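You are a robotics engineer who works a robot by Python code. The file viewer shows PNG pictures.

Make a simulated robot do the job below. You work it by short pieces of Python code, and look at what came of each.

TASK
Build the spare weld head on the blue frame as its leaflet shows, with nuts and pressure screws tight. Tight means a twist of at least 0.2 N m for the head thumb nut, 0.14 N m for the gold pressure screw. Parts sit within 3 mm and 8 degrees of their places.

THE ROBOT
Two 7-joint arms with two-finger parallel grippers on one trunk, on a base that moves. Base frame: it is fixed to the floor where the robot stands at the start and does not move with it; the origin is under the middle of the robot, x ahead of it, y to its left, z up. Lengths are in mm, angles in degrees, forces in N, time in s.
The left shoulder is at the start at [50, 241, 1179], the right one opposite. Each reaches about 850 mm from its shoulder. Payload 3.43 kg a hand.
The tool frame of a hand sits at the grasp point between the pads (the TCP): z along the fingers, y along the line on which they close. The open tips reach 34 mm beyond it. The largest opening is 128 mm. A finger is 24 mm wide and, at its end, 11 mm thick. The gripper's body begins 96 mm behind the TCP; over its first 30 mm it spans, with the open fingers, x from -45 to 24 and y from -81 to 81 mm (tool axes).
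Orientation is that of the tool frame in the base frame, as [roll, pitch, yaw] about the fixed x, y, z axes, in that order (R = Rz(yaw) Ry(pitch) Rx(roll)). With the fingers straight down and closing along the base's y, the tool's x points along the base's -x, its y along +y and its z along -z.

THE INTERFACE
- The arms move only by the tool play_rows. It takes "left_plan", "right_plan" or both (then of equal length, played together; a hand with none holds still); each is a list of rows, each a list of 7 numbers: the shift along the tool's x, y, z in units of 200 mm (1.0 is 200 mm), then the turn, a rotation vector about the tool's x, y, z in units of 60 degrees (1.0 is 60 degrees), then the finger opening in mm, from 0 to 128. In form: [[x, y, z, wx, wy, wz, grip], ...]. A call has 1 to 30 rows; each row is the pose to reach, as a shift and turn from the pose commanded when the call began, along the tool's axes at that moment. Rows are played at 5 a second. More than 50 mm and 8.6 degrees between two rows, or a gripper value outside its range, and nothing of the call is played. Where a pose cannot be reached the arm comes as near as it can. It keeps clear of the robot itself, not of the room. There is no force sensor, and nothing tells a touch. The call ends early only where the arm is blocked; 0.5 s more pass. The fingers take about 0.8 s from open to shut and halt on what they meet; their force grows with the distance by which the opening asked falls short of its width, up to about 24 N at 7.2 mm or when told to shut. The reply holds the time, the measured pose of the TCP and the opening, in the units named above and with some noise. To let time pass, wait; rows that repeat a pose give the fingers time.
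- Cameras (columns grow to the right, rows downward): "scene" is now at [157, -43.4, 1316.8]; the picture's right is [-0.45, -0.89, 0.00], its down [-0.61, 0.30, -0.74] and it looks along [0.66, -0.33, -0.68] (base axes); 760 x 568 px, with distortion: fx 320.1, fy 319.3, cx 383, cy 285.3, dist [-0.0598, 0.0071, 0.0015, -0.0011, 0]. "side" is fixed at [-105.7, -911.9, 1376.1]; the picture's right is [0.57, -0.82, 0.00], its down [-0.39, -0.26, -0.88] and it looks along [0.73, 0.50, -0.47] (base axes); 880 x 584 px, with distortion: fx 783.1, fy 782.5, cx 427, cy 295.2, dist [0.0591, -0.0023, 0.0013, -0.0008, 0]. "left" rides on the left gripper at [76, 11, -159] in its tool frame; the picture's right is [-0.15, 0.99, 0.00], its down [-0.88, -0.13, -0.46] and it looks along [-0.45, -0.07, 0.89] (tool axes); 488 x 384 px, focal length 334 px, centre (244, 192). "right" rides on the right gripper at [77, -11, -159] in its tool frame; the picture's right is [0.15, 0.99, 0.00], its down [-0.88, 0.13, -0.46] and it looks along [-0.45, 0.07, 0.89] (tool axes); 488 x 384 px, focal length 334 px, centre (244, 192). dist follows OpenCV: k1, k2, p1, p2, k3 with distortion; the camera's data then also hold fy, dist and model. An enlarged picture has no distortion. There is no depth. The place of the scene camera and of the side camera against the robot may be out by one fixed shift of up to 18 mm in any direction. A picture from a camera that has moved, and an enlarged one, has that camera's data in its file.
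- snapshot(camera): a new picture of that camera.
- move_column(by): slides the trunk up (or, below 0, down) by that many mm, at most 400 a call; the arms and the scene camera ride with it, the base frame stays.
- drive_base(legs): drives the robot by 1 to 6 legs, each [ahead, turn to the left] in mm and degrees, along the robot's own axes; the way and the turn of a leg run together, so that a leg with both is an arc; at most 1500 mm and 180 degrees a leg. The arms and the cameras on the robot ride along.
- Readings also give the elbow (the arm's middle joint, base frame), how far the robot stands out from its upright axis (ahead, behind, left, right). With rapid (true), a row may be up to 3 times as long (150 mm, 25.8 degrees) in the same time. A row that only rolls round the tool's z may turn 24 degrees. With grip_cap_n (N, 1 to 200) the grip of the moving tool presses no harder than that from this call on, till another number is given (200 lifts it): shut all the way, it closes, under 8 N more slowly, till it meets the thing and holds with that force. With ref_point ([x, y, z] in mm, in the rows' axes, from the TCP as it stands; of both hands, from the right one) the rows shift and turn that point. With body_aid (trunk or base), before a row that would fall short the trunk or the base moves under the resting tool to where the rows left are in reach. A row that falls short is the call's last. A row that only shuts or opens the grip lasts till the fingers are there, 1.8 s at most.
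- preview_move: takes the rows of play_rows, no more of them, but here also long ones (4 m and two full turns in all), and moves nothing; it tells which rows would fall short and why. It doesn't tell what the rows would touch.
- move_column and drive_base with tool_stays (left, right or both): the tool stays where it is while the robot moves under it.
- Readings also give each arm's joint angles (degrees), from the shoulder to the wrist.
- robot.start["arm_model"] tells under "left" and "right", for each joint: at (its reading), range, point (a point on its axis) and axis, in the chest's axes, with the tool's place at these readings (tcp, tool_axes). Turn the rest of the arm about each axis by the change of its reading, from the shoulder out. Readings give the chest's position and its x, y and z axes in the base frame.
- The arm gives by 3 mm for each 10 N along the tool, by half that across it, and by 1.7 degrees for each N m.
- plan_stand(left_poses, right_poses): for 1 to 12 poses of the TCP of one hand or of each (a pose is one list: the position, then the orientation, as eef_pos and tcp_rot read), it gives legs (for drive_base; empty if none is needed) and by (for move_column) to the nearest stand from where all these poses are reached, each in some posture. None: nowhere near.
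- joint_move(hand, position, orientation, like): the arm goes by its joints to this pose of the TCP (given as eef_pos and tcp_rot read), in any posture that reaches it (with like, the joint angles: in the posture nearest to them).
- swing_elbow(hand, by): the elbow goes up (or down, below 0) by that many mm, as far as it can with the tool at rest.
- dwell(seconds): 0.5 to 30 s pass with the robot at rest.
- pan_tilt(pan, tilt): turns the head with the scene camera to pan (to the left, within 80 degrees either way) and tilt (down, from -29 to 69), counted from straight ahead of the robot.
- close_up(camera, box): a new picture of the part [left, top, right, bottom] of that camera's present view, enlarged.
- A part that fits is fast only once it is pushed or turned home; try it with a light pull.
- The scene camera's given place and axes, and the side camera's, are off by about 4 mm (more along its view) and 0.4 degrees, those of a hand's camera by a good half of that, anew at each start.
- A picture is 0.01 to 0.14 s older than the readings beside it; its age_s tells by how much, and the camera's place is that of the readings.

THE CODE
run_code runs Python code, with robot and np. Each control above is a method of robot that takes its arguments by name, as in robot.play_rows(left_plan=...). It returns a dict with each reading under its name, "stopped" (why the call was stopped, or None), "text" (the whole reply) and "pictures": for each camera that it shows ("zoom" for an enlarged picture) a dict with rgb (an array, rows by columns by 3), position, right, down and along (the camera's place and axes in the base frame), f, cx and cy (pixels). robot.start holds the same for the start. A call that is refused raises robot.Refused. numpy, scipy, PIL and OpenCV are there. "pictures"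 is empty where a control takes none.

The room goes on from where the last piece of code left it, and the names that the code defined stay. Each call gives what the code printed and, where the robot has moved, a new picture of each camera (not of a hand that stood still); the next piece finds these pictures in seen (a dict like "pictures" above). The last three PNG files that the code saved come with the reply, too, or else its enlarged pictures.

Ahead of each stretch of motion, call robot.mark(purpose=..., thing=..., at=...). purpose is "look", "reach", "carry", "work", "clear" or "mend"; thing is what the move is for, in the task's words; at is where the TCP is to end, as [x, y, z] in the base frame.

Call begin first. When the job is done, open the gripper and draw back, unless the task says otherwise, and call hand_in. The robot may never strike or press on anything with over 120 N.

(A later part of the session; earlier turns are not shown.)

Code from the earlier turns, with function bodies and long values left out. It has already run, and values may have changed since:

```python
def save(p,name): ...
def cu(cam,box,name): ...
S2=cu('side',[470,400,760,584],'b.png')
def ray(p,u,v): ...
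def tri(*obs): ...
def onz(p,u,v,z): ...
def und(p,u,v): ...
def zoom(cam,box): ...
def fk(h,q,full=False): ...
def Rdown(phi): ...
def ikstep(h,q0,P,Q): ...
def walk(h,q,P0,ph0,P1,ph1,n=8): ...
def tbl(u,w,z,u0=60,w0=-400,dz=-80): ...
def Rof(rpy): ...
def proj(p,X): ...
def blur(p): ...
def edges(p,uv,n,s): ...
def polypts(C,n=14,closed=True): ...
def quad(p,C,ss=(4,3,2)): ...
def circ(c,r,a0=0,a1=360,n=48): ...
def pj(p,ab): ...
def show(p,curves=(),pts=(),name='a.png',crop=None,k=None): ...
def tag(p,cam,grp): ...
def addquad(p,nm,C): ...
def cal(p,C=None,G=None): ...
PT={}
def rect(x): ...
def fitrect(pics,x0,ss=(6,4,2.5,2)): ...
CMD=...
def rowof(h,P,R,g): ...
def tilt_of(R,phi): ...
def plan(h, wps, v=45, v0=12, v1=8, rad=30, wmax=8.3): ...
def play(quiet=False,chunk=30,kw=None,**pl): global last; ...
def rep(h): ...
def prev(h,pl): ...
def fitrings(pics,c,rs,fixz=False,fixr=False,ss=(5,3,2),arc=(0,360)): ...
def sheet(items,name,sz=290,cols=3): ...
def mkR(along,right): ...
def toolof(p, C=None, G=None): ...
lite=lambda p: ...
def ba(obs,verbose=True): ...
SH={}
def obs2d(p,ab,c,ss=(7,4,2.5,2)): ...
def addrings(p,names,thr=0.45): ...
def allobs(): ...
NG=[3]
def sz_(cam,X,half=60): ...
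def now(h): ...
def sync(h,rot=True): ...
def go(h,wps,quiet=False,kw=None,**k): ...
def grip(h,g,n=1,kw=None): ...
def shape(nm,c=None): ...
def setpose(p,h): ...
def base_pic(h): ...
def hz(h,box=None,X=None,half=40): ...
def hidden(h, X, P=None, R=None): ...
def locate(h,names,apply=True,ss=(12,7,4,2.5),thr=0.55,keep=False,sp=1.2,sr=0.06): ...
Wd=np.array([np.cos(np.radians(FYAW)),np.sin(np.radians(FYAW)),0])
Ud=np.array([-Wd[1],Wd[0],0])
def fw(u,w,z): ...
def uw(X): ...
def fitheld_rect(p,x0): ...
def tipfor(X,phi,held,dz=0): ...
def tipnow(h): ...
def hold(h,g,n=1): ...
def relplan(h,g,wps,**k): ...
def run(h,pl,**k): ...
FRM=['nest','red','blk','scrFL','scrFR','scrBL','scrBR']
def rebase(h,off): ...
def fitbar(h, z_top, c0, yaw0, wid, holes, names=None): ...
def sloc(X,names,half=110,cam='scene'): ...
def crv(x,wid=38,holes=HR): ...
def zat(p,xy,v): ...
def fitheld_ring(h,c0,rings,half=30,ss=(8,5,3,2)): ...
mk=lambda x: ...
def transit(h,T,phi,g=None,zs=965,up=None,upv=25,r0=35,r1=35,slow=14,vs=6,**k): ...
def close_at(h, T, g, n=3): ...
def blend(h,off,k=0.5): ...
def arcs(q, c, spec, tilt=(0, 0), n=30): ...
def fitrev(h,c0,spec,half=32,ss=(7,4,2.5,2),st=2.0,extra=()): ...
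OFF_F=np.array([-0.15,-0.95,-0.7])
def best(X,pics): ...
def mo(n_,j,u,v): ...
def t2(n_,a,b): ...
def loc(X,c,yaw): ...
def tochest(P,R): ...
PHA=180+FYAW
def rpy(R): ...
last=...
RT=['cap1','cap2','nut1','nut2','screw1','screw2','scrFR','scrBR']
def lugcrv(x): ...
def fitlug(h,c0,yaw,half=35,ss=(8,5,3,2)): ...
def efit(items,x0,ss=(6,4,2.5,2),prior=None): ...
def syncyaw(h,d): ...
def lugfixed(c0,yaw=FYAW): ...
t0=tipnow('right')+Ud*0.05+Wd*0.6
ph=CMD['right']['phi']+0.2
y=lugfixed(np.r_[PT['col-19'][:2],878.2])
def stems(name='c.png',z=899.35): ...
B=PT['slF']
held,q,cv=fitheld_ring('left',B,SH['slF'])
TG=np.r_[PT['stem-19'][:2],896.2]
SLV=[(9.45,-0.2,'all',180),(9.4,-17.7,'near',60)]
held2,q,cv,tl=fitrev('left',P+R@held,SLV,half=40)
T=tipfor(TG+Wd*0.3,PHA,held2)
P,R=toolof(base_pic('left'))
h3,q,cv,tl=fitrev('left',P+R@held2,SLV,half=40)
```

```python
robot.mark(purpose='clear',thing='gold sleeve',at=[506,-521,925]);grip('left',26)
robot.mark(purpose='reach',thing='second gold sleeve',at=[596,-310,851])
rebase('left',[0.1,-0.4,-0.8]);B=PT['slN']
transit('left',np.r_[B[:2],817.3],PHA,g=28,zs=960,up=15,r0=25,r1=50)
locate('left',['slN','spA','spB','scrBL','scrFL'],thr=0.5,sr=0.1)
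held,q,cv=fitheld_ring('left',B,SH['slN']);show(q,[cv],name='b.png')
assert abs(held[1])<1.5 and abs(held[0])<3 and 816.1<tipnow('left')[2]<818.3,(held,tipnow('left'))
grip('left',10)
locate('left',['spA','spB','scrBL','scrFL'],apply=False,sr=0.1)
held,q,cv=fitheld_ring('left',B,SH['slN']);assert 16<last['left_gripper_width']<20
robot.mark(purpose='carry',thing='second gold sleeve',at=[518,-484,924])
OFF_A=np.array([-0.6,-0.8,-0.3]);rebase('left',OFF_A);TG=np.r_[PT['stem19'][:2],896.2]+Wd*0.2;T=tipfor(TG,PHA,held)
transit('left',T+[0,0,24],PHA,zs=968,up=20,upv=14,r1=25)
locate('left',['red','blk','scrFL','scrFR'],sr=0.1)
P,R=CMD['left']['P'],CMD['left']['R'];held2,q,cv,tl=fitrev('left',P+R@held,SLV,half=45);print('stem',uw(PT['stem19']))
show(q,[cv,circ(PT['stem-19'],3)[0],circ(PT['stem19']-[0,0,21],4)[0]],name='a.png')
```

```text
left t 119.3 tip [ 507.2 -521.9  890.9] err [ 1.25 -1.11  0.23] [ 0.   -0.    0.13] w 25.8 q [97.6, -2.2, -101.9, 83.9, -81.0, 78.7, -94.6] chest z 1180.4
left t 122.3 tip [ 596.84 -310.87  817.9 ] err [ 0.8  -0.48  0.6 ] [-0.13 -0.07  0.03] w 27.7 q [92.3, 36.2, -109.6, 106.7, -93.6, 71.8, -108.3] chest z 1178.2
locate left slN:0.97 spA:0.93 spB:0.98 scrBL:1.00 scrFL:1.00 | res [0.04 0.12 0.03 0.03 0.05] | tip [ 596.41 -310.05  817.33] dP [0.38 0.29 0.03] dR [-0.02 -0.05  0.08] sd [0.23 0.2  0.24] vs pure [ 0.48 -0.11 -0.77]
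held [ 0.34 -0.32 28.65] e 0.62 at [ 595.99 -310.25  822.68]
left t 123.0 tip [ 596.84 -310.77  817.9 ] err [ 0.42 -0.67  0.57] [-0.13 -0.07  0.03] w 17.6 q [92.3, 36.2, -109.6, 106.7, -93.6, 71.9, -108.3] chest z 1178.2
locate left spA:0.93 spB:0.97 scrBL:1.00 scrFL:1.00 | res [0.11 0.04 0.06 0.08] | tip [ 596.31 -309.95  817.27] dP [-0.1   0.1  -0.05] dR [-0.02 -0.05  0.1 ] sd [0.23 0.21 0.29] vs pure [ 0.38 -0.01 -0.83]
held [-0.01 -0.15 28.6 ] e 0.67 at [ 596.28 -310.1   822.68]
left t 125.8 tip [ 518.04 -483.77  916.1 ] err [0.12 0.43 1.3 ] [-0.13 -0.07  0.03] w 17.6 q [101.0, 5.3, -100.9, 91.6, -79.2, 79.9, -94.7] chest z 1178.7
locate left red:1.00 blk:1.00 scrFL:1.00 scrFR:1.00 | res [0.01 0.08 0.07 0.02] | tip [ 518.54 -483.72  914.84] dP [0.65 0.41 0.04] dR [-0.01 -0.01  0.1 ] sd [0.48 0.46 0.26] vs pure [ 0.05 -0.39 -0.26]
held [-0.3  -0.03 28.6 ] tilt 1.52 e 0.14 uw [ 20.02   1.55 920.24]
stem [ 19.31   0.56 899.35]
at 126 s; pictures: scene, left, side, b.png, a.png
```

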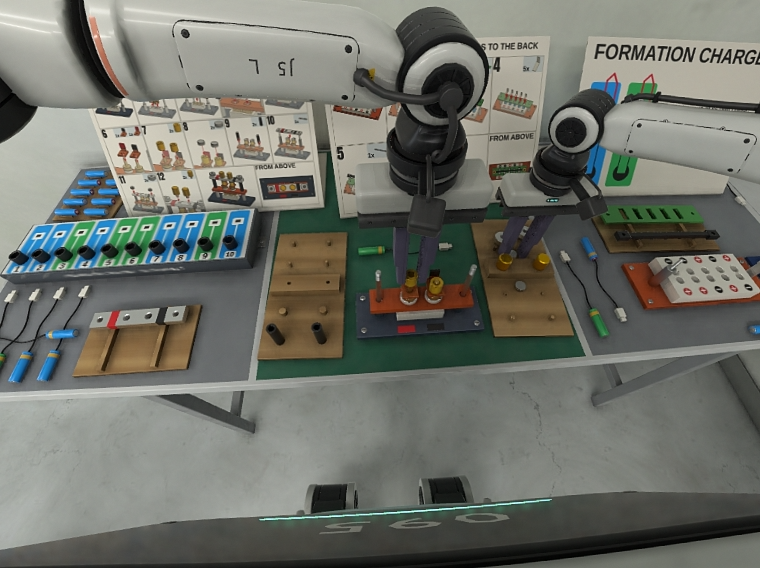

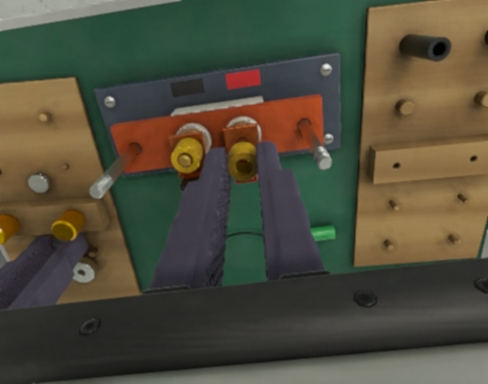

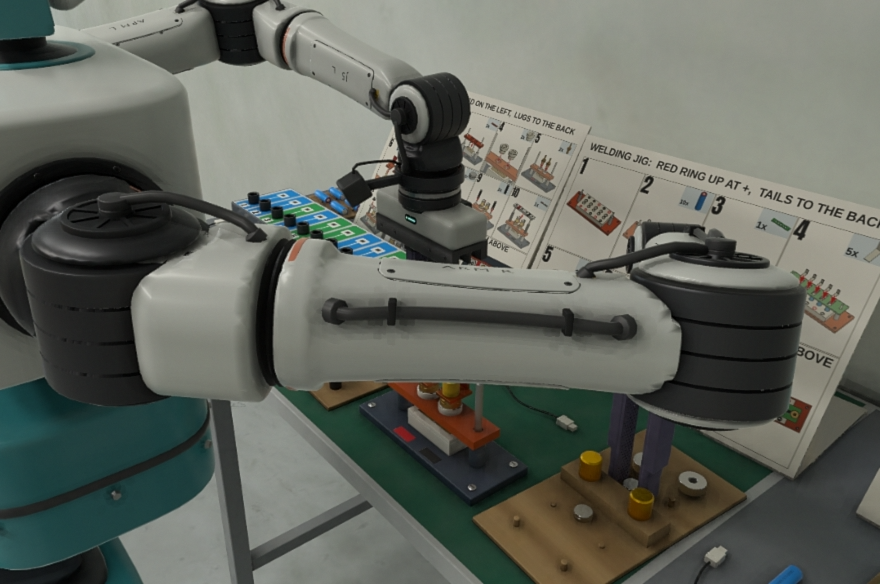

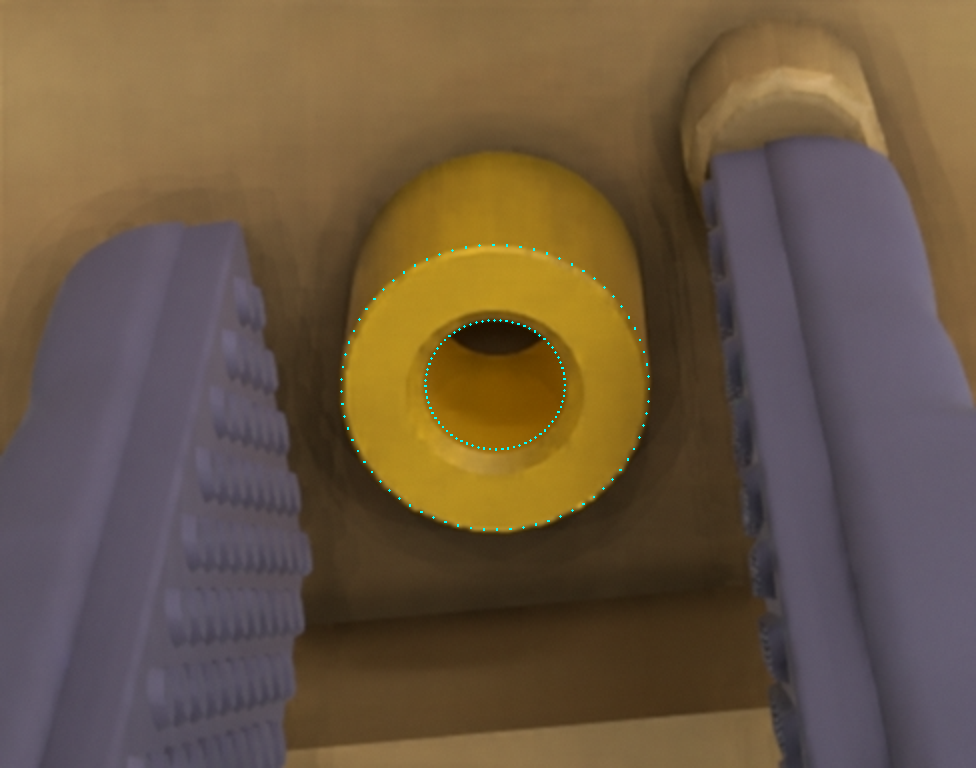

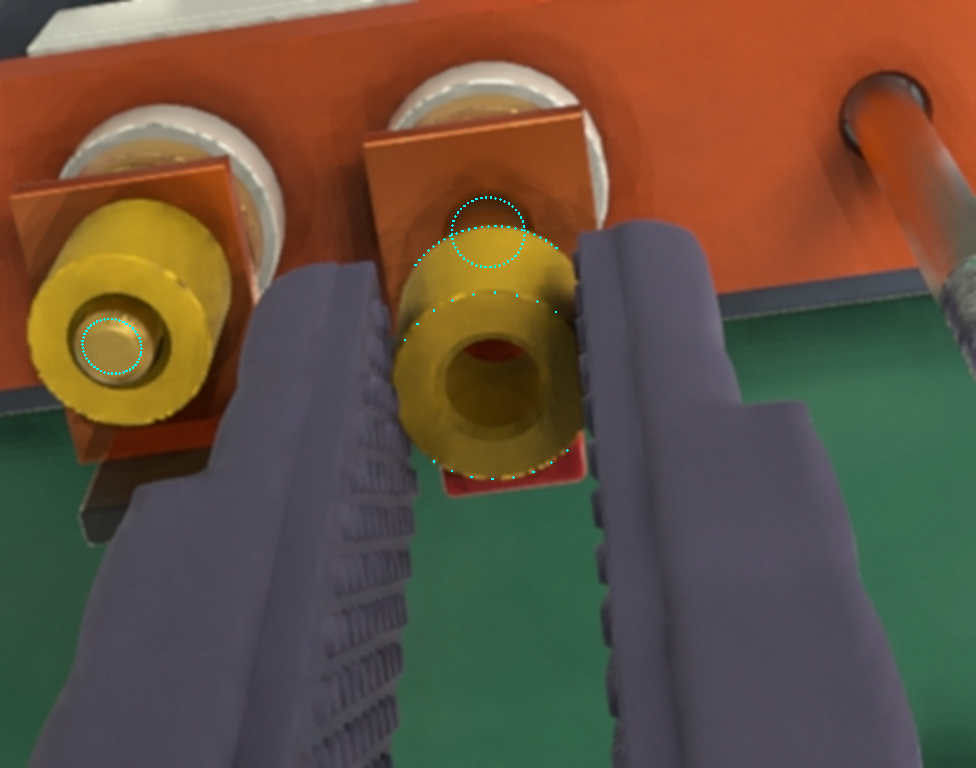

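```python
blend('left',OFF_A,0.35);T=tipfor(TG+Wd*0.15,PHA,held2)
go('left',[dict(tip=T+[0,0,22],v=2,r=0.5),dict(tip=T+[0,0,15],v=3,r=1),dict(tip=T+[0,0,0.3],v=6)],v0=2,v1=3)
locate('left',['red','blk','scrFL','scrFR'],sr=0.1,apply=False)
P,R=toolof(base_pic('left'));h3,q,cv,tl=fitrev('left',P+R@held2,SLV,half=40)
show(q,[cv],name='a.png');assert (P+R@h3)[2]<898 and np.linalg.norm(h3-held2)<0.6 and abs(tl)<3
robot.mark(purpose='clear',thing='second gold sleeve',at=[518,-484,925]);grip('left',25)
robot.mark(purpose='reach',thing='black spacer',at=[545,-272,868])
rebase('left',[0.4,0,-0.8]);B=PT['spA'];print(uw(B),uw(PT['spB']))
transit('left',np.r_[B[:2],834],PHA,g=27,zs=960,up=15,r0=25,r1=45)
locate('left',['spA','spB','scrBL','scrFL'],thr=0.5,sr=0.1)
held,q,cv=fitheld_ring('left',B,SH['spA']);show(q,[cv],name='b.png')
stems()
```

```text
left t 127.4 tip [ 516.74 -484.47  890.7 ] err [-1.02 -0.19 -0.4 ] [-0.13 -0.07  0.03] w 17.6 q [98.7, 4.7, -102.7, 91.4, -81.5, 77.8, -94.3] chest z 1178.7
locate left red:1.00 blk:1.00 scrFL:1.00 scrFR:1.00 | res [0.01 0.07 0.06 0.02] | tip [ 517.42 -484.54  890.47] dP [-0.29 -0.31 -0.63] dR [-0.03  0.02  0.07] sd [0.44 0.43 0.24] vs pure [-0.46 -0.84 -0.9 ]
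held [-0.36 -0.02 28.6 ] tilt 1.67 e 0.13 uw [ 18.91   0.8  895.87]
left t 128.1 tip [ 516.62 -484.63  890.7 ] err [-1.12 -0.29 -0.4 ] [-0.22 -0.04  0.03] w 24.4 q [98.7, 4.8, -102.7, 91.5, -81.5, 77.8, -94.2] chest z 1178.7
[230.03 -36.56 854.6 ] [162.03 -39.07 854.49]
left t 131.2 tip [ 544.06 -273.21  837.  ] err [-1.26 -1.05  3.  ] [-0.19  0.06  0.03] w 25.9 q [94.1, 44.3, -109.8, 122.1, -96.6, 74.0, -100.9] chest z 1179.4
locate left spA:0.96 spB:0.95 scrBL:1.00 scrFL:1.00 | res [0.07 0.02 0.05 0.03] | tip [ 544.56 -272.03  835.  ] dP [-0.8   0.07  1.  ] dR [-0.1  -0.01  0.04] sd [0.29 0.22 0.37] vs pure [-0.4   0.07  0.2 ]
held [-0.9   0.18 14.4 ] e 0.37 at [ 545.47 -272.09  854.6 ]
sloc ['red', 'blk', 'scrFL', 'scrFR', 'scrBL'] [-0.03 -0.04 -0.11 -0.    0.    0.  ] 0.07914004137512559
stem [ 19.19   0.72 899.35] 0.22730733771890513
stem [-19.57   0.8  899.35] 0.3425815809074755
at 131 s; pictures: scene, left, side, a.png, b.png, c.png
```

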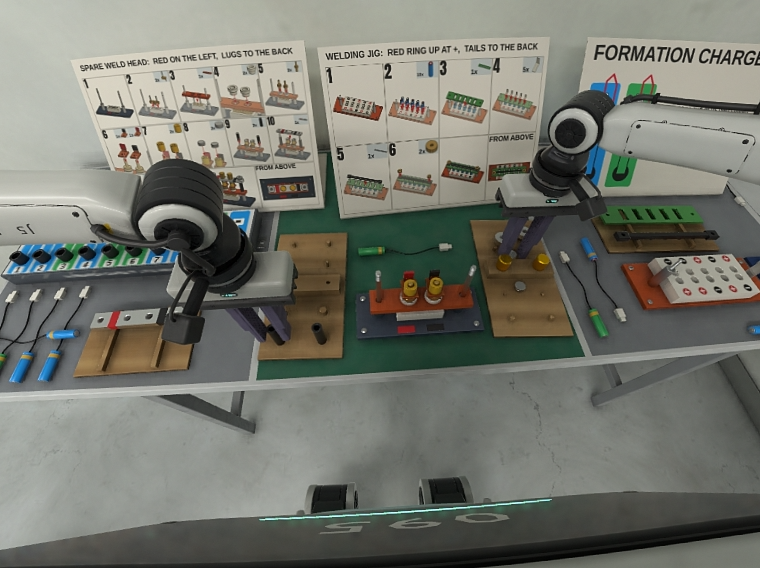

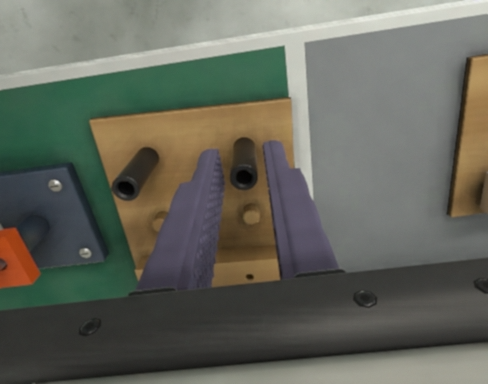

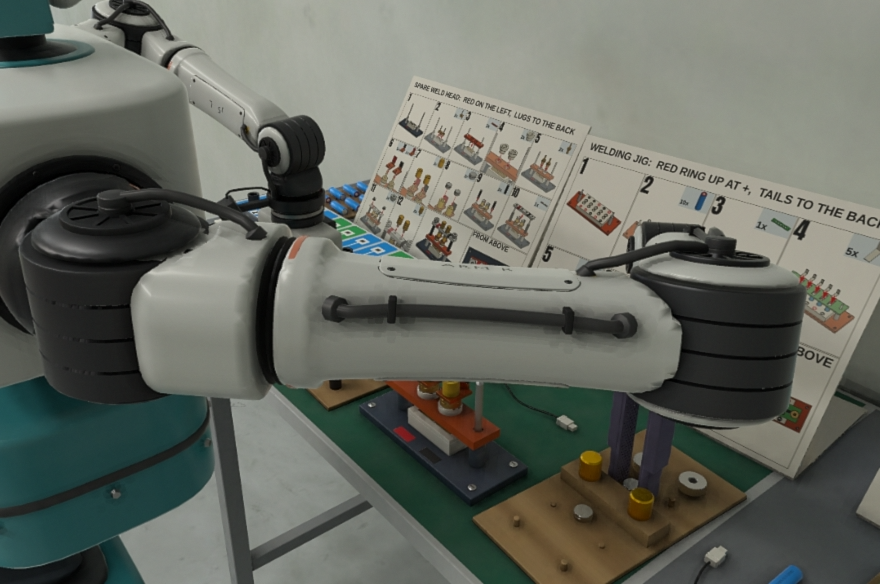

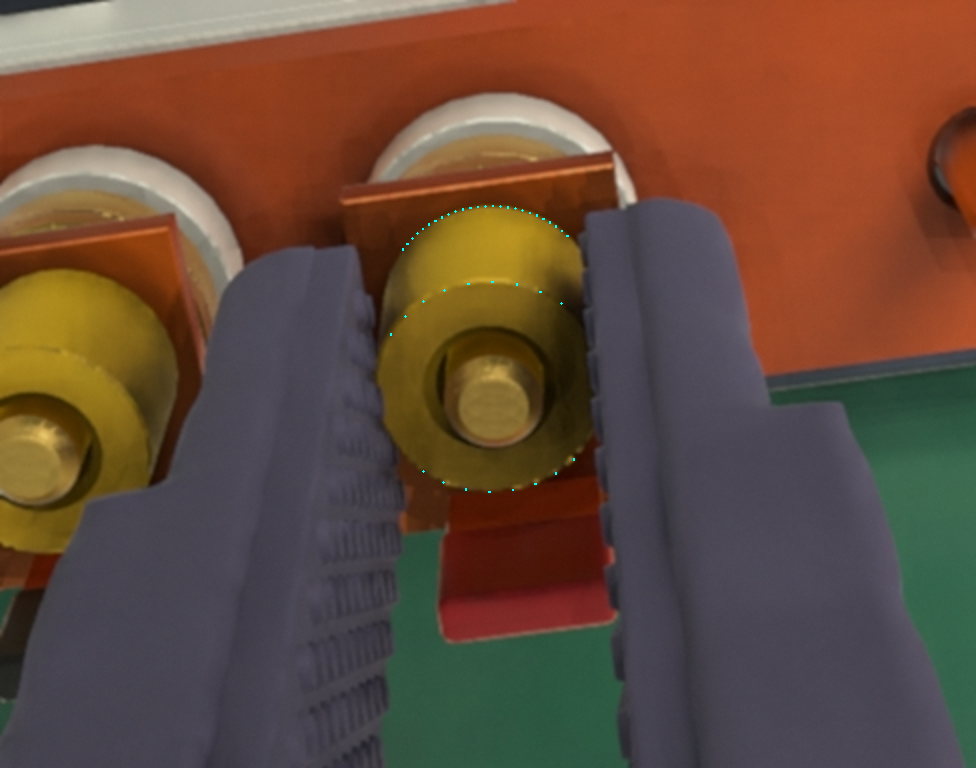

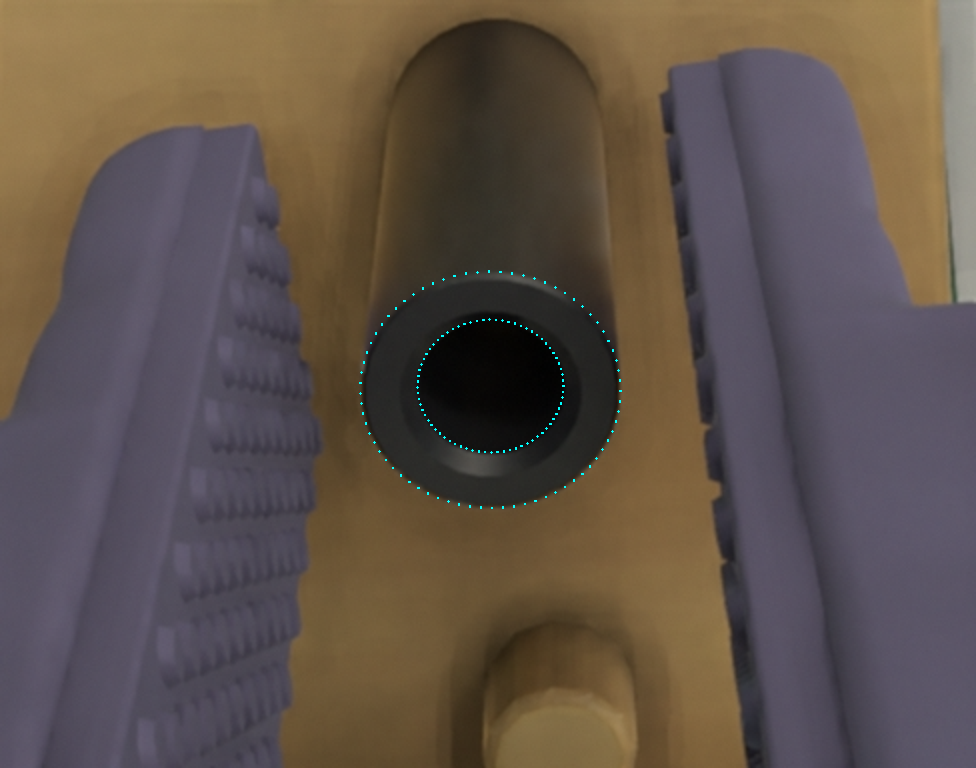

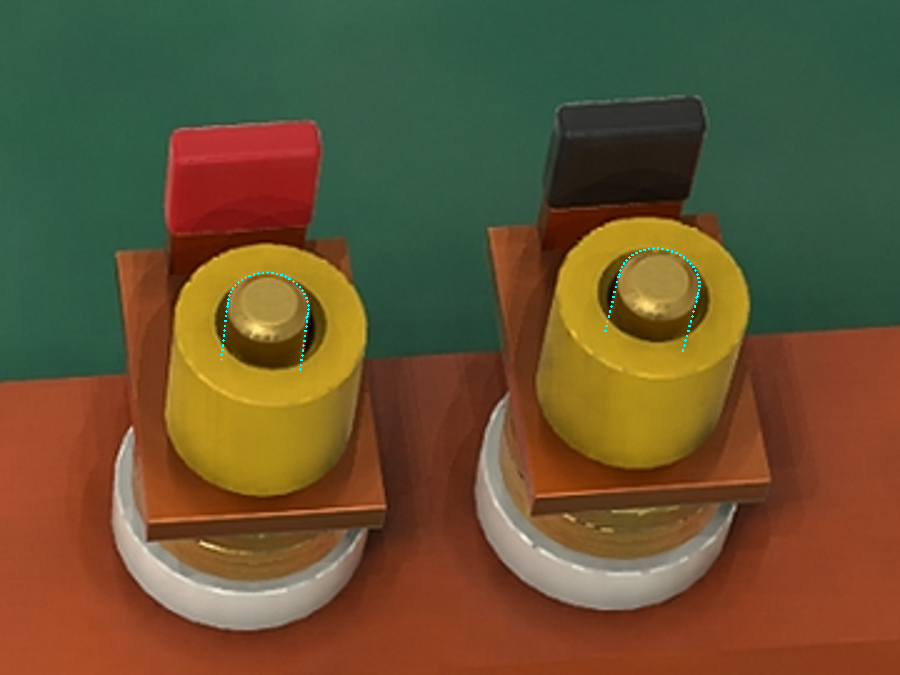

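```python
robot.mark(purpose='reach',thing='steel cap',at=[556,-719,839])
NG[0]+=1;B=PT['cap2'];locate('right',[n_ for n_ in RT if n_!='cap2'],sr=0.15);syncyaw('right',-0.28)
close_at('right',np.r_[B[:2],805.4],10)
locate('right',[n_ for n_ in RT if n_!='cap2'],apply=False,sr=0.1)
CAP=[(9.45,-0.3,'far',80),(9.45,-6.9,'near',65)]
def fitcap(c0,half=30): return fitrev('right',c0,CAP,half=half,st=0.2)
held,q,cv,tl=fitcap(B+[0,0,0.2]);show(q,[cv],name='b.png');assert 16<last['right_gripper_width']<20
robot.mark(purpose='carry',thing='steel cap',at=[518,-484,931])
OFF_R=np.array([0.7,0.1,-0.6]);rebase('right',OFF_R);TG=np.r_[PT['stem19'][:2],903.7];T=tipfor(TG,PHA,held)
t0=tipnow('right')
pl=plan('right',[dict(d=[0,0,45],v=18,r=6),dict(tip=[t0[0],t0[1],958],r=35),dict(tip=[T[0],T[1],958],phi=PHA,r=20),dict(tip=T+[0,0,20],v=25,r=4),dict(tip=T+[0,0,6.5],v=5)],v1=4)
r=prev('right',pl);assert 'every row' in r['text'];run('right',pl)
locate('right',['red','blk','scrFL','scrFR'],sr=0.1)
P,R=CMD['right']['P'],CMD['right']['R'];held2,q,cv,tl=fitcap(P+R@held,half=40)
show(q,[cv,circ(PT['stem-19'],3)[0]],name='a.png')
qd=cal(sz_('side',fw(0,0,900),half=35));show(qd,[circ(P+R@held2-[0,0,.3],9.45)[0],circ(P+R@held2-[0,0,7.2],9.45)[0],circ(PT['stem-19'],3)[0],circ(PT['stem19']-[0,0,3.3],9.45)[0]],name='c.png')
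```

```text
locate right cap1:0.96 nut1:0.65 screw1:0.73 screw2:0.94 scrBR:1.00 | res [0.2  0.09 0.04 0.09 0.06] | tip [ 555.84 -718.8   807.92] dP [0.06 0.32 0.15] dR [-0.05 -0.11 -0.31] sd [0.31 0.32 0.22] vs pure [-0.03  0.16  0.72]
right t 132.0 tip [ 556.39 -719.39  807.2 ] err [ 0.1  -0.37  1.8 ] [-0.16 -0.16 -0.09] w 18.2 q [87.1, 42.5, -104.6, 85.3, 89.0, -73.3, 42.8] chest z 1179.5
locate right cap1:0.92 nut1:0.75 screw1:0.77 screw2:0.94 scrBR:1.00 | res [0.17 0.13 0.03 0.07 0.08] | tip [ 556.09 -719.27  805.37] dP [-0.16 -0.3  -0.03] dR [-0.07 -0.07 -0.07] sd [0.25 0.26 0.19] vs pure [-0.19 -0.14  0.68]
held [ 0.09 -0.03 27.67] tilt -0.0 e 0.4 uw [-193.48  107.53  811.69]
14 rows; every row is in reach
right t 135.3 tip [ 518.26 -484.33  905.7 ] err [ 0.43 -0.03  1.83] [0.13 0.07 0.13] w 18.2 q [98.5, 21.4, -100.1, 104.2, 96.2, -81.3, 80.8] chest z 1178.3
locate right red:1.00 blk:1.00 scrFL:1.00 scrFR:1.00 | res [0.07 0.1  0.09 0.06] | tip [ 517.64 -484.53  904.24] dP [-0.23 -0.17  0.36] dR [ 0.02 -0.    0.06] sd [0.46 0.46 0.25] vs pure [ 0.47 -0.07 -0.24]
held [ 0.22 -0.08 27.67] tilt 0.0 e 0.3 uw [ 18.92   0.42 910.56]
at 135 s; pictures: scene, right, side, b.png, a.png, c.png
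```

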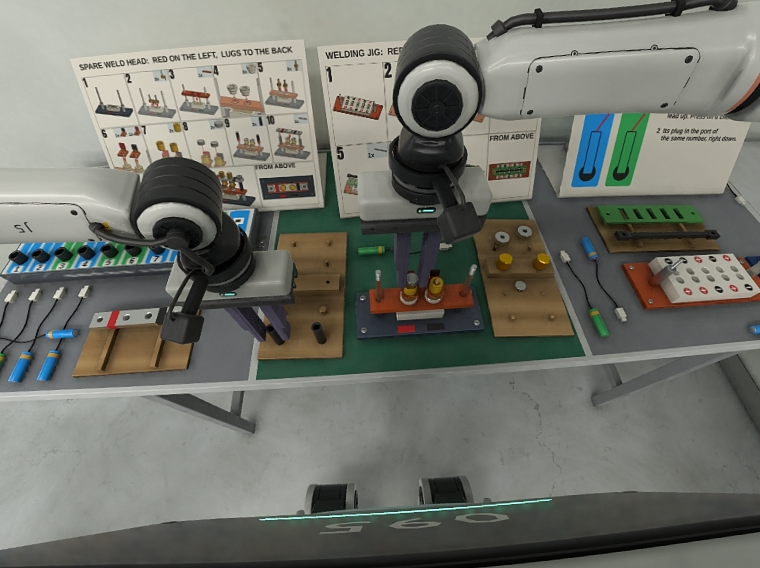

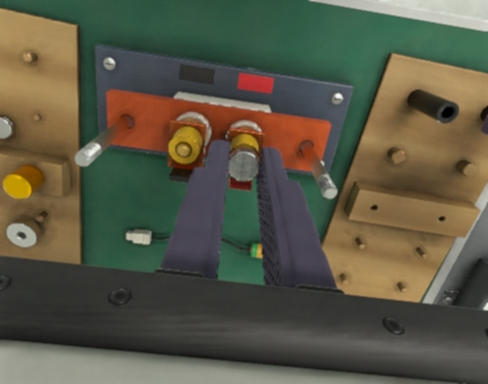

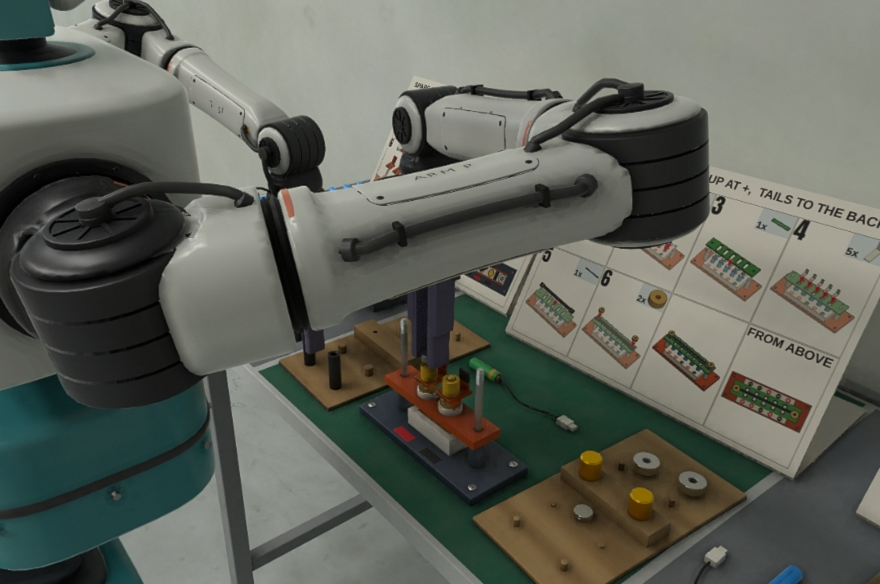

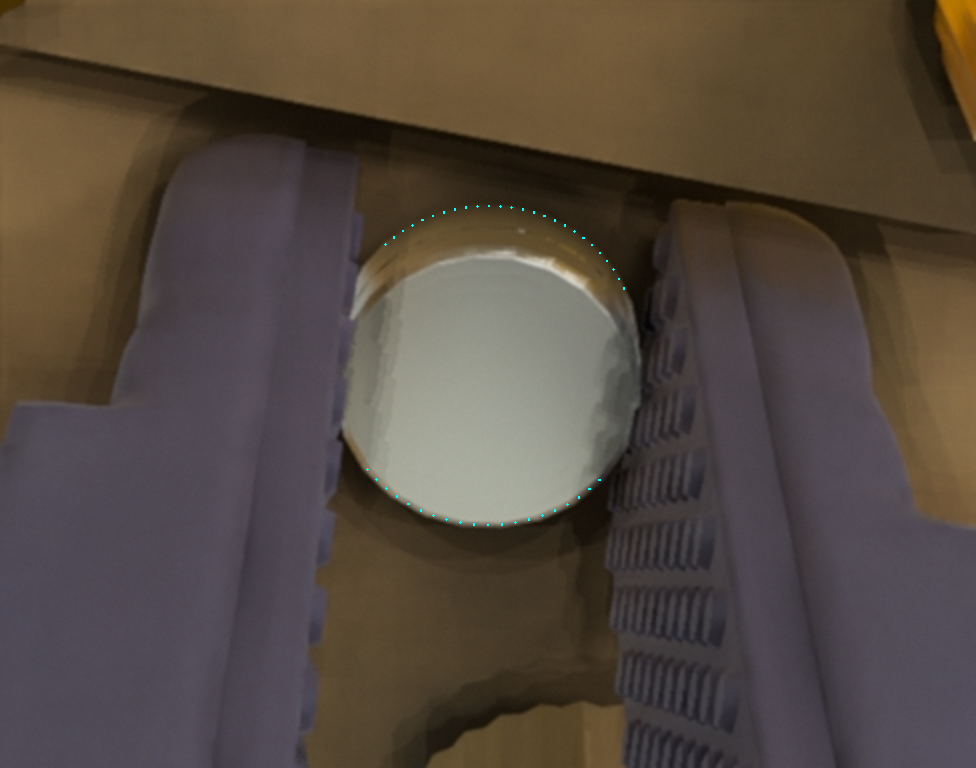

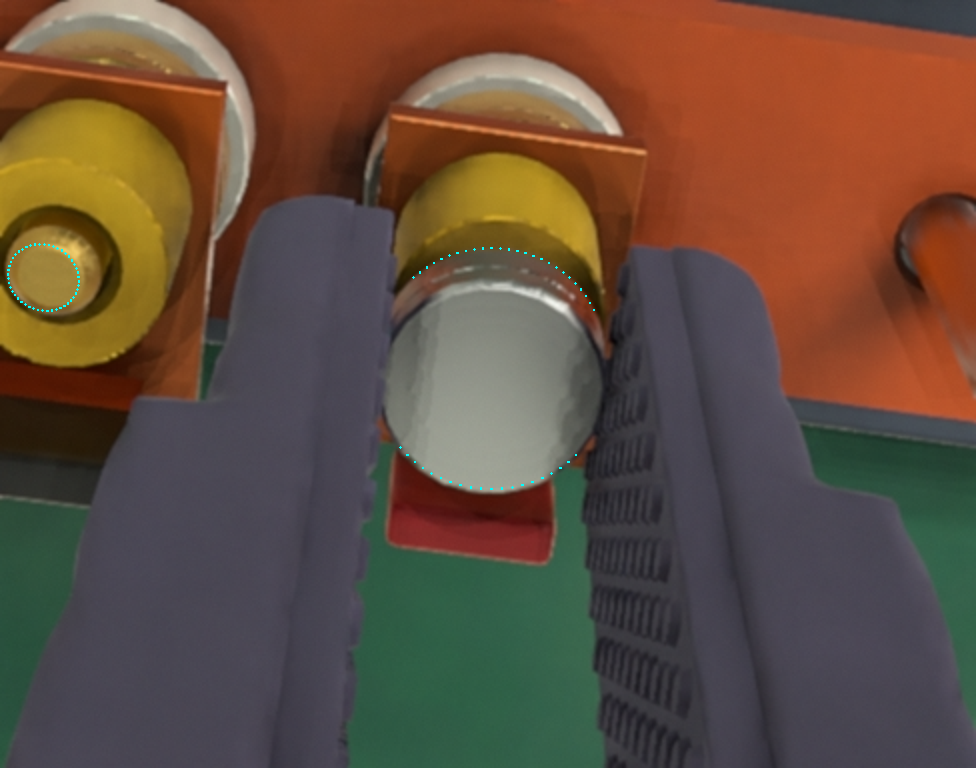

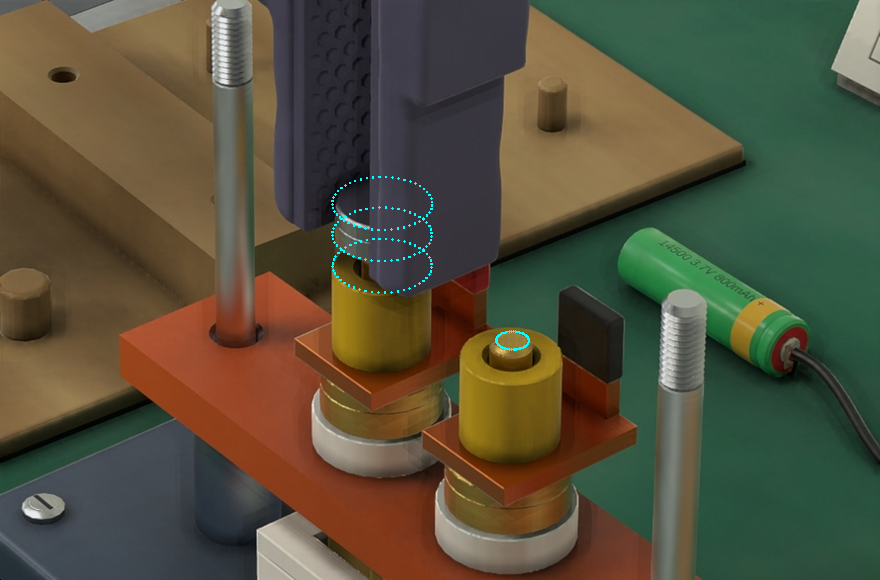

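```python
PT['stem-19']=fw(-19.4,0.6,899.35)
T=tipfor(TG,PHA,held2)
go('right',[dict(tip=T+[0,0,4.5],v=2,r=0.5),dict(tip=T+[0,0,-0.2],v=2)],v0=2,v1=2)
locate('right',['red','blk','scrFL','scrFR'],sr=0.1,apply=False)
P,R=toolof(base_pic('right'));h3,q,cv,tl=fitcap(P+R@held2,half=40)
qd=cal(sz_('side',fw(0,0,900),half=35));show(qd,[circ(P+R@h3-[0,0,.3],9.45,150,230)[0],circ(P+R@h3-[0,0,7.2],9.45,150,230)[0]],name='c.png',crop=(250,150,650,450))
qc=cal(sz_('scene',fw(0,0,900),half=35));show(qc,name='b.png',crop=(200,150,560,420))
```

```text
right t 136.4 tip [ 519.62 -484.84  898.2 ] err [ 1.59 -0.54  1.03] [ 0.1  -0.03  0.13] w 18.2 q [97.8, 21.2, -100.6, 104.1, 95.4, -80.7, 80.9] chest z 1178.4
locate right red:1.00 blk:1.00 scrFL:1.00 scrFR:1.00 | res [0.07 0.1  0.08 0.06] | tip [ 518.31 -483.92  897.36] dP [0.29 0.42 0.19] dR [ 0.04 -0.02  0.06] sd [0.45 0.45 0.24] vs pure [ 0.75  0.35 -0.05]
held [ 0.37  0.13 27.67] tilt 0.0 e 1.08 uw [ 19.91   0.72 903.69]
at 136 s; pictures: scene, right, side, c.png, b.png
```

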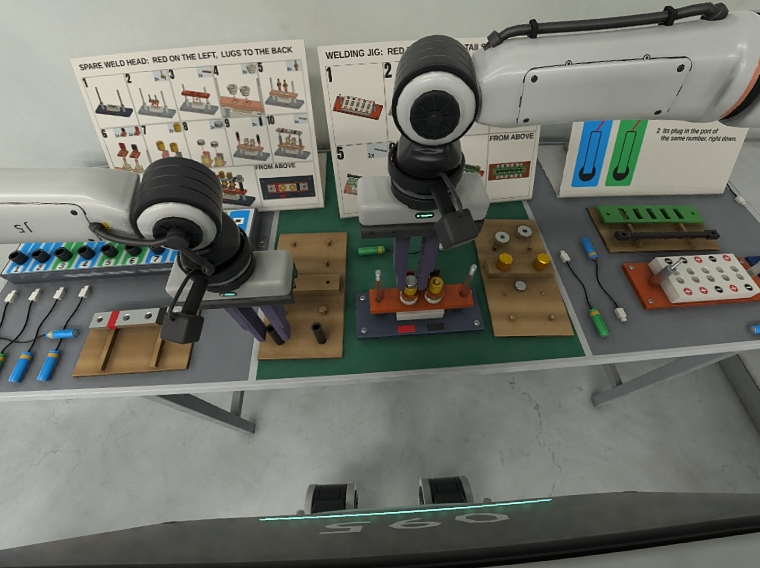

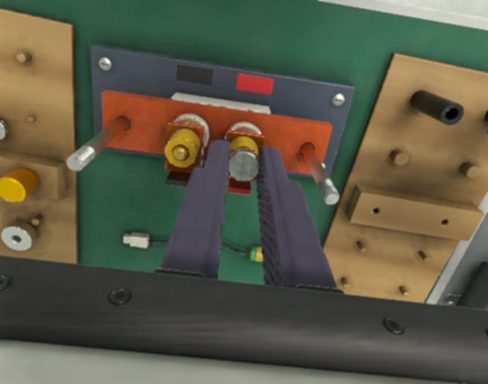

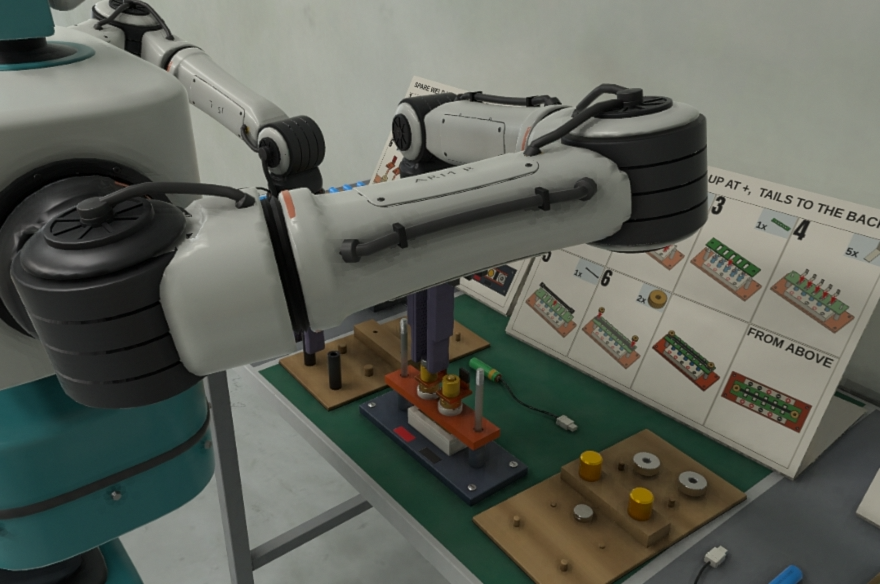

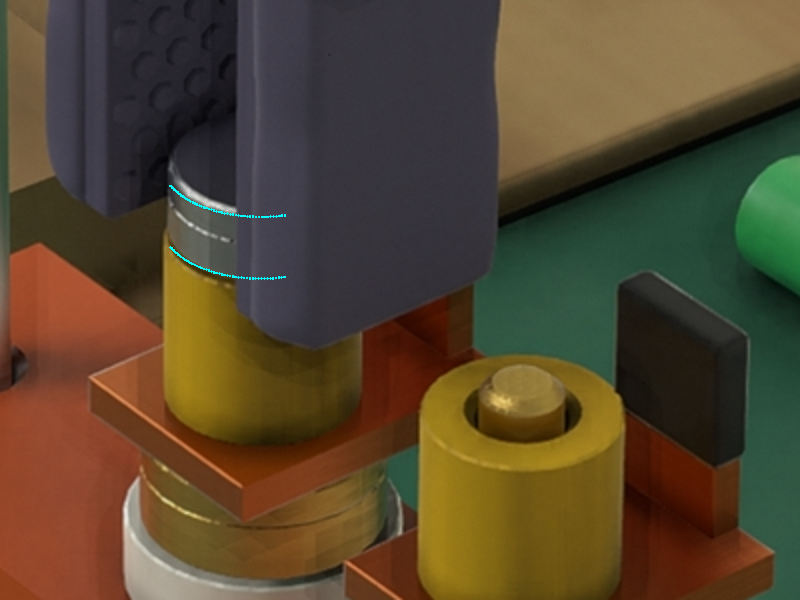

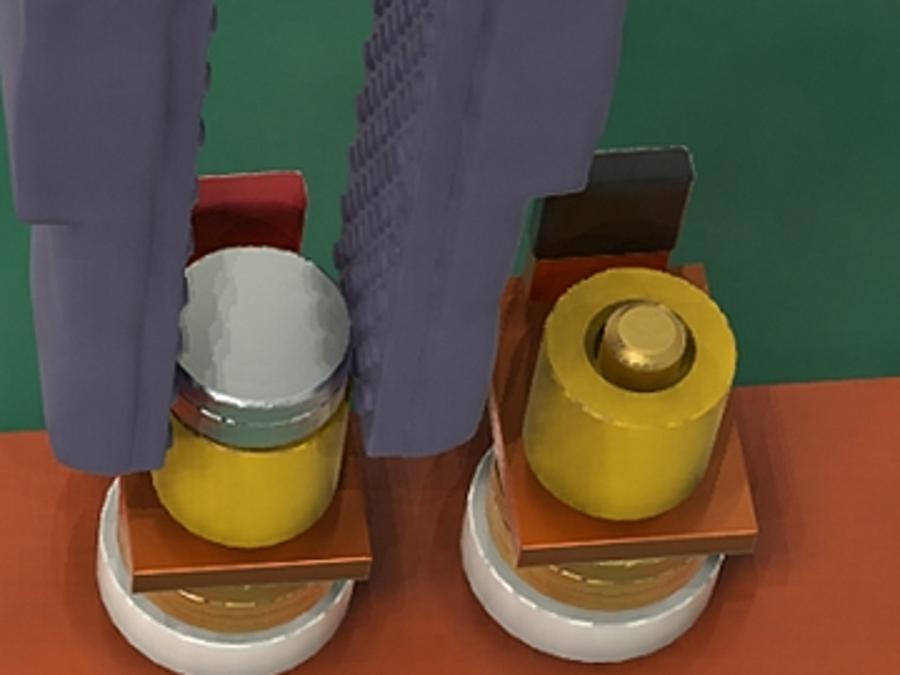

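```python
robot.mark(purpose='clear',thing='steel cap',at=[518,-484,931]);grip('right',26)
robot.mark(purpose='reach',thing='second steel cap',at=[490,-693,840])
rebase('right',[0.3,0.2,-0.2]);B=PT['cap1'];RT=['nut1','nut2','screw1','screw2','scrFR','scrBR']
transit('right',np.r_[B[:2],807],PHA,g=26,zs=958,up=15,r0=22,r1=45,slow=16)
locate('right',RT+['cap1'],sr=0.1)
held,q,cv,tl=fitcap(B+[0,0,0.3]);show(q,[cv],name='b.png');assert abs(held[1])<2 and abs(held[0])<3
close_at('right',np.r_[B[:2],805.6],10)
locate('right',RT,apply=False,sr=0.1)
held,q,cv,tl=fitcap(B+[0,0,0.3]);assert 16<last['right_gripper_width']<20
robot.mark(purpose='carry',thing='second steel cap',at=[506,-521,931])
OFF_R=np.array([0.65,0.2,-0.2]);rebase('right',OFF_R);TG=np.r_[PT['stem-19'][:2],903.7];T=tipfor(TG,PHA,held)
t0=tipnow('right')
go('right',[dict(d=[0,0,45],v=18,r=6),dict(tip=[t0[0],t0[1],960],r=35),dict(tip=[T[0],T[1],960],phi=PHA,r=15),dict(tip=T+[0,0,20],v=25,r=4),dict(tip=T+[0,0,6.5],v=5)],v1=4)
locate('right',['red','blk','scrFL','scrFR'],sr=0.1)
P,R=CMD['right']['P'],CMD['right']['R'];held2,q,cv,tl=fitcap(P+R@held,half=40)
show(q,[cv,circ(np.r_[PT['stem19'][:2],903.7],9.4)[0]],name='a.png')
qd=cal(sz_('side',fw(0,0,900),half=35));show(qd,[circ(P+R@held2-[0,0,.3],9.45,150,230)[0],circ(np.r_[PT['stem19'][:2],903.7],9.4)[0]],name='c.png',crop=(250,150,650,450))
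```

```text
right t 137.2 tip [ 518.5 -483.9  895.4] err [ 0.49  0.46 -1.77] [ 0.   -0.    0.13] w 26.4 q [97.7, 21.1, -100.7, 104.1, 95.2, -80.6, 81.0] chest z 1178.3
right t 140.1 tip [ 488.84 -693.88  807.3 ] err [-0.92 -0.87  0.3 ] [0.03 0.1  0.13] w 26.4 q [89.1, 51.2, -107.7, 104.0, 85.0, -72.4, 52.7] chest z 1179.5
locate right scrFR:1.00 scrBR:1.00 cap1:0.96 | res [0.06 0.04 0.01] | tip [ 488.55 -694.83  806.25] dP [-1.26 -1.77 -0.75] dR [-0.06  0.01  0.04] sd [0.33 0.35 0.27] vs pure [-0.96 -1.57 -0.95]
held [-0.85  2.17 28.6 ] tilt 0.01 e 0.59 uw [-188.18   36.73  811.65]
Traceback (most recent call last):
  File "code66", line 7, in <module>
    held,q,cv,tl=fitcap(B+[0,0,0.3]);show(q,[cv],name='b.png');assert abs(held[1])<2 and abs(held[0])<3
                                                                      ^^^^^^^^^^^^^^^^^^^^^^^^^^^^^^^^^
AssertionError
at 140 s; pictures: scene, right, side, b.png
```

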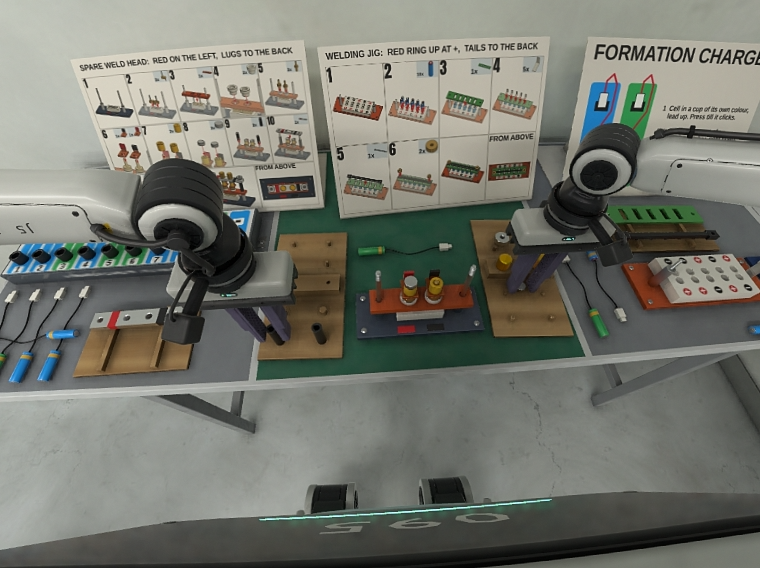

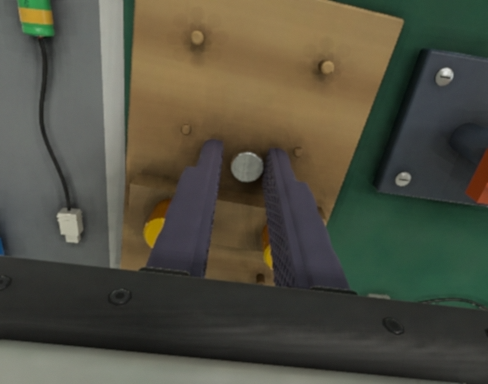

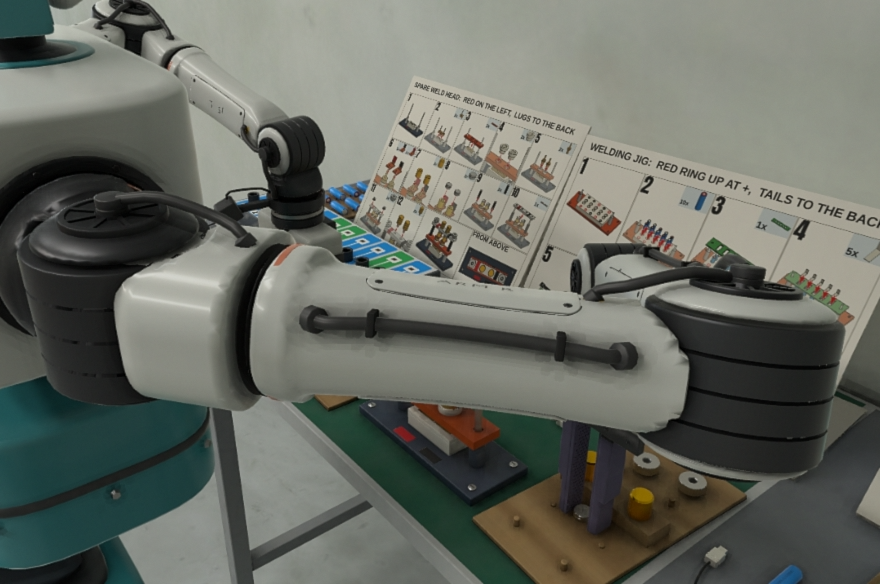

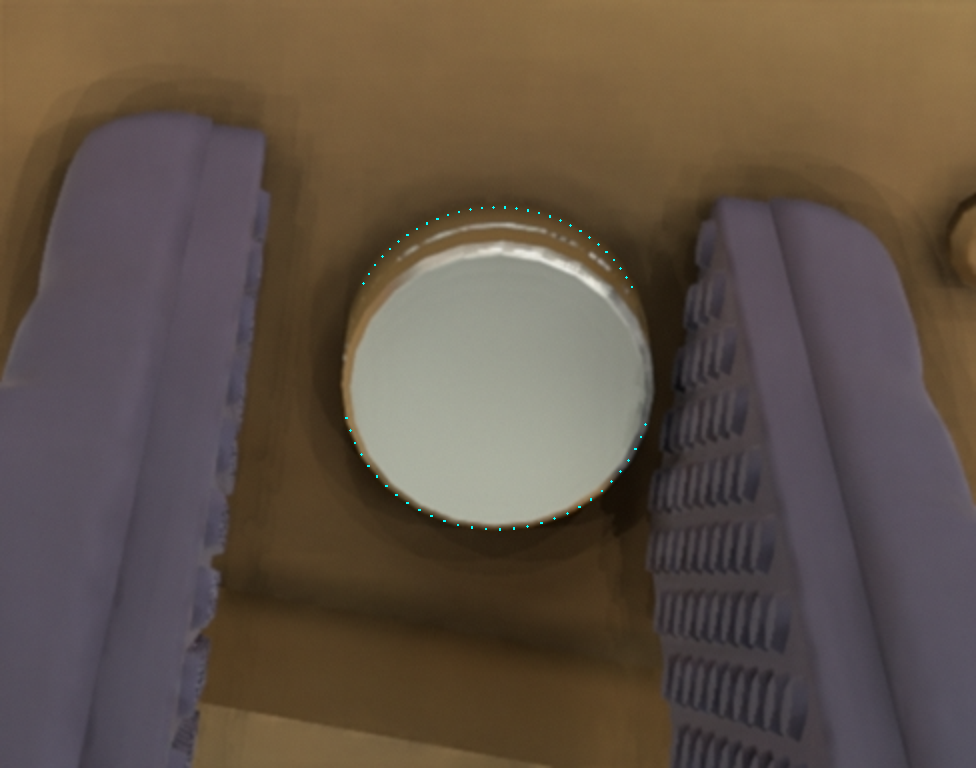

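```python
blend('right',[0.2,0,-0.3],0.3)
close_at('right',np.r_[B[:2],805.5],10)
locate('right',RT,apply=False,sr=0.1)
held,q,cv,tl=fitcap(B+[0,0,0.3]);assert 16<last['right_gripper_width']<20
robot.mark(purpose='carry',thing='second steel cap',at=[506,-521,931])
OFF_R=np.array([0.65,0.2,-0.2]);rebase('right',OFF_R);TG=np.r_[PT['stem-19'][:2],903.7];T=tipfor(TG,PHA,held)
t0=tipnow('right')
go('right',[dict(d=[0,0,45],v=18,r=6),dict(tip=[t0[0],t0[1],960],r=35),dict(tip=[T[0],T[1],960],phi=PHA,r=15),dict(tip=T+[0,0,20],v=25,r=4),dict(tip=T+[0,0,6.5],v=5)],v1=4)
locate('right',['red','blk','scrFL','scrFR'],sr=0.1)
P,R=CMD['right']['P'],CMD['right']['R'];held2,q,cv,tl=fitcap(P+R@held,half=40)
show(q,[cv,circ(np.r_[PT['stem19'][:2],903.7],9.4)[0]],name='a.png')
qd=cal(sz_('side',fw(0,0,900),half=35));show(qd,[circ(P+R@held2-[0,0,.3],9.45,150,230)[0],circ(np.r_[PT['stem19'][:2],903.7],9.4)[0]],name='c.png',crop=(250,150,650,450))
```

```text
right t 141.0 tip [ 489.74 -692.88  807.  ] err [-0.02  0.13  1.5 ] [0.03 0.1  0.13] w 18.1 q [88.9, 50.9, -107.6, 104.0, 84.8, -72.4, 53.0] chest z 1179.5
locate right screw2:0.89 scrFR:1.00 scrBR:1.00 | res [0.03 0.06 0.03] | tip [ 489.18 -693.1   805.45] dP [-0.64 -0.06 -0.05] dR [-0.03  0.    0.08] sd [0.3  0.36 0.19] vs pure [-1.25 -1.16 -0.8 ]
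held [-0.71  0.07 27.8 ] tilt 0.01 e 0.82 uw [-188.44   36.67  811.65]
right t 144.0 tip [ 505.44 -521.78  903.3 ] err [ 0.1  -0.79 -0.7 ] [0.03 0.1  0.13] w 18.1 q [98.7, 28.4, -100.8, 108.6, 95.3, -81.3, 78.1] chest z 1179.1
locate right red:1.00 blk:1.00 scrFL:1.00 scrFR:1.00 | res [0.06 0.13 0.08 0.08] | tip [ 505.22 -521.64  903.64] dP [-0.18 -0.63 -0.37] dR [ 0.01 -0.    0.06] sd [0.46 0.46 0.27] vs pure [ 0.47 -0.43 -0.57]
held [-0.47 -0.05 27.8 ] tilt -0.0 e 0.37 uw [-20.17   0.38 909.83]
at 144 s; pictures: scene, right, side, a.png, c.png
```

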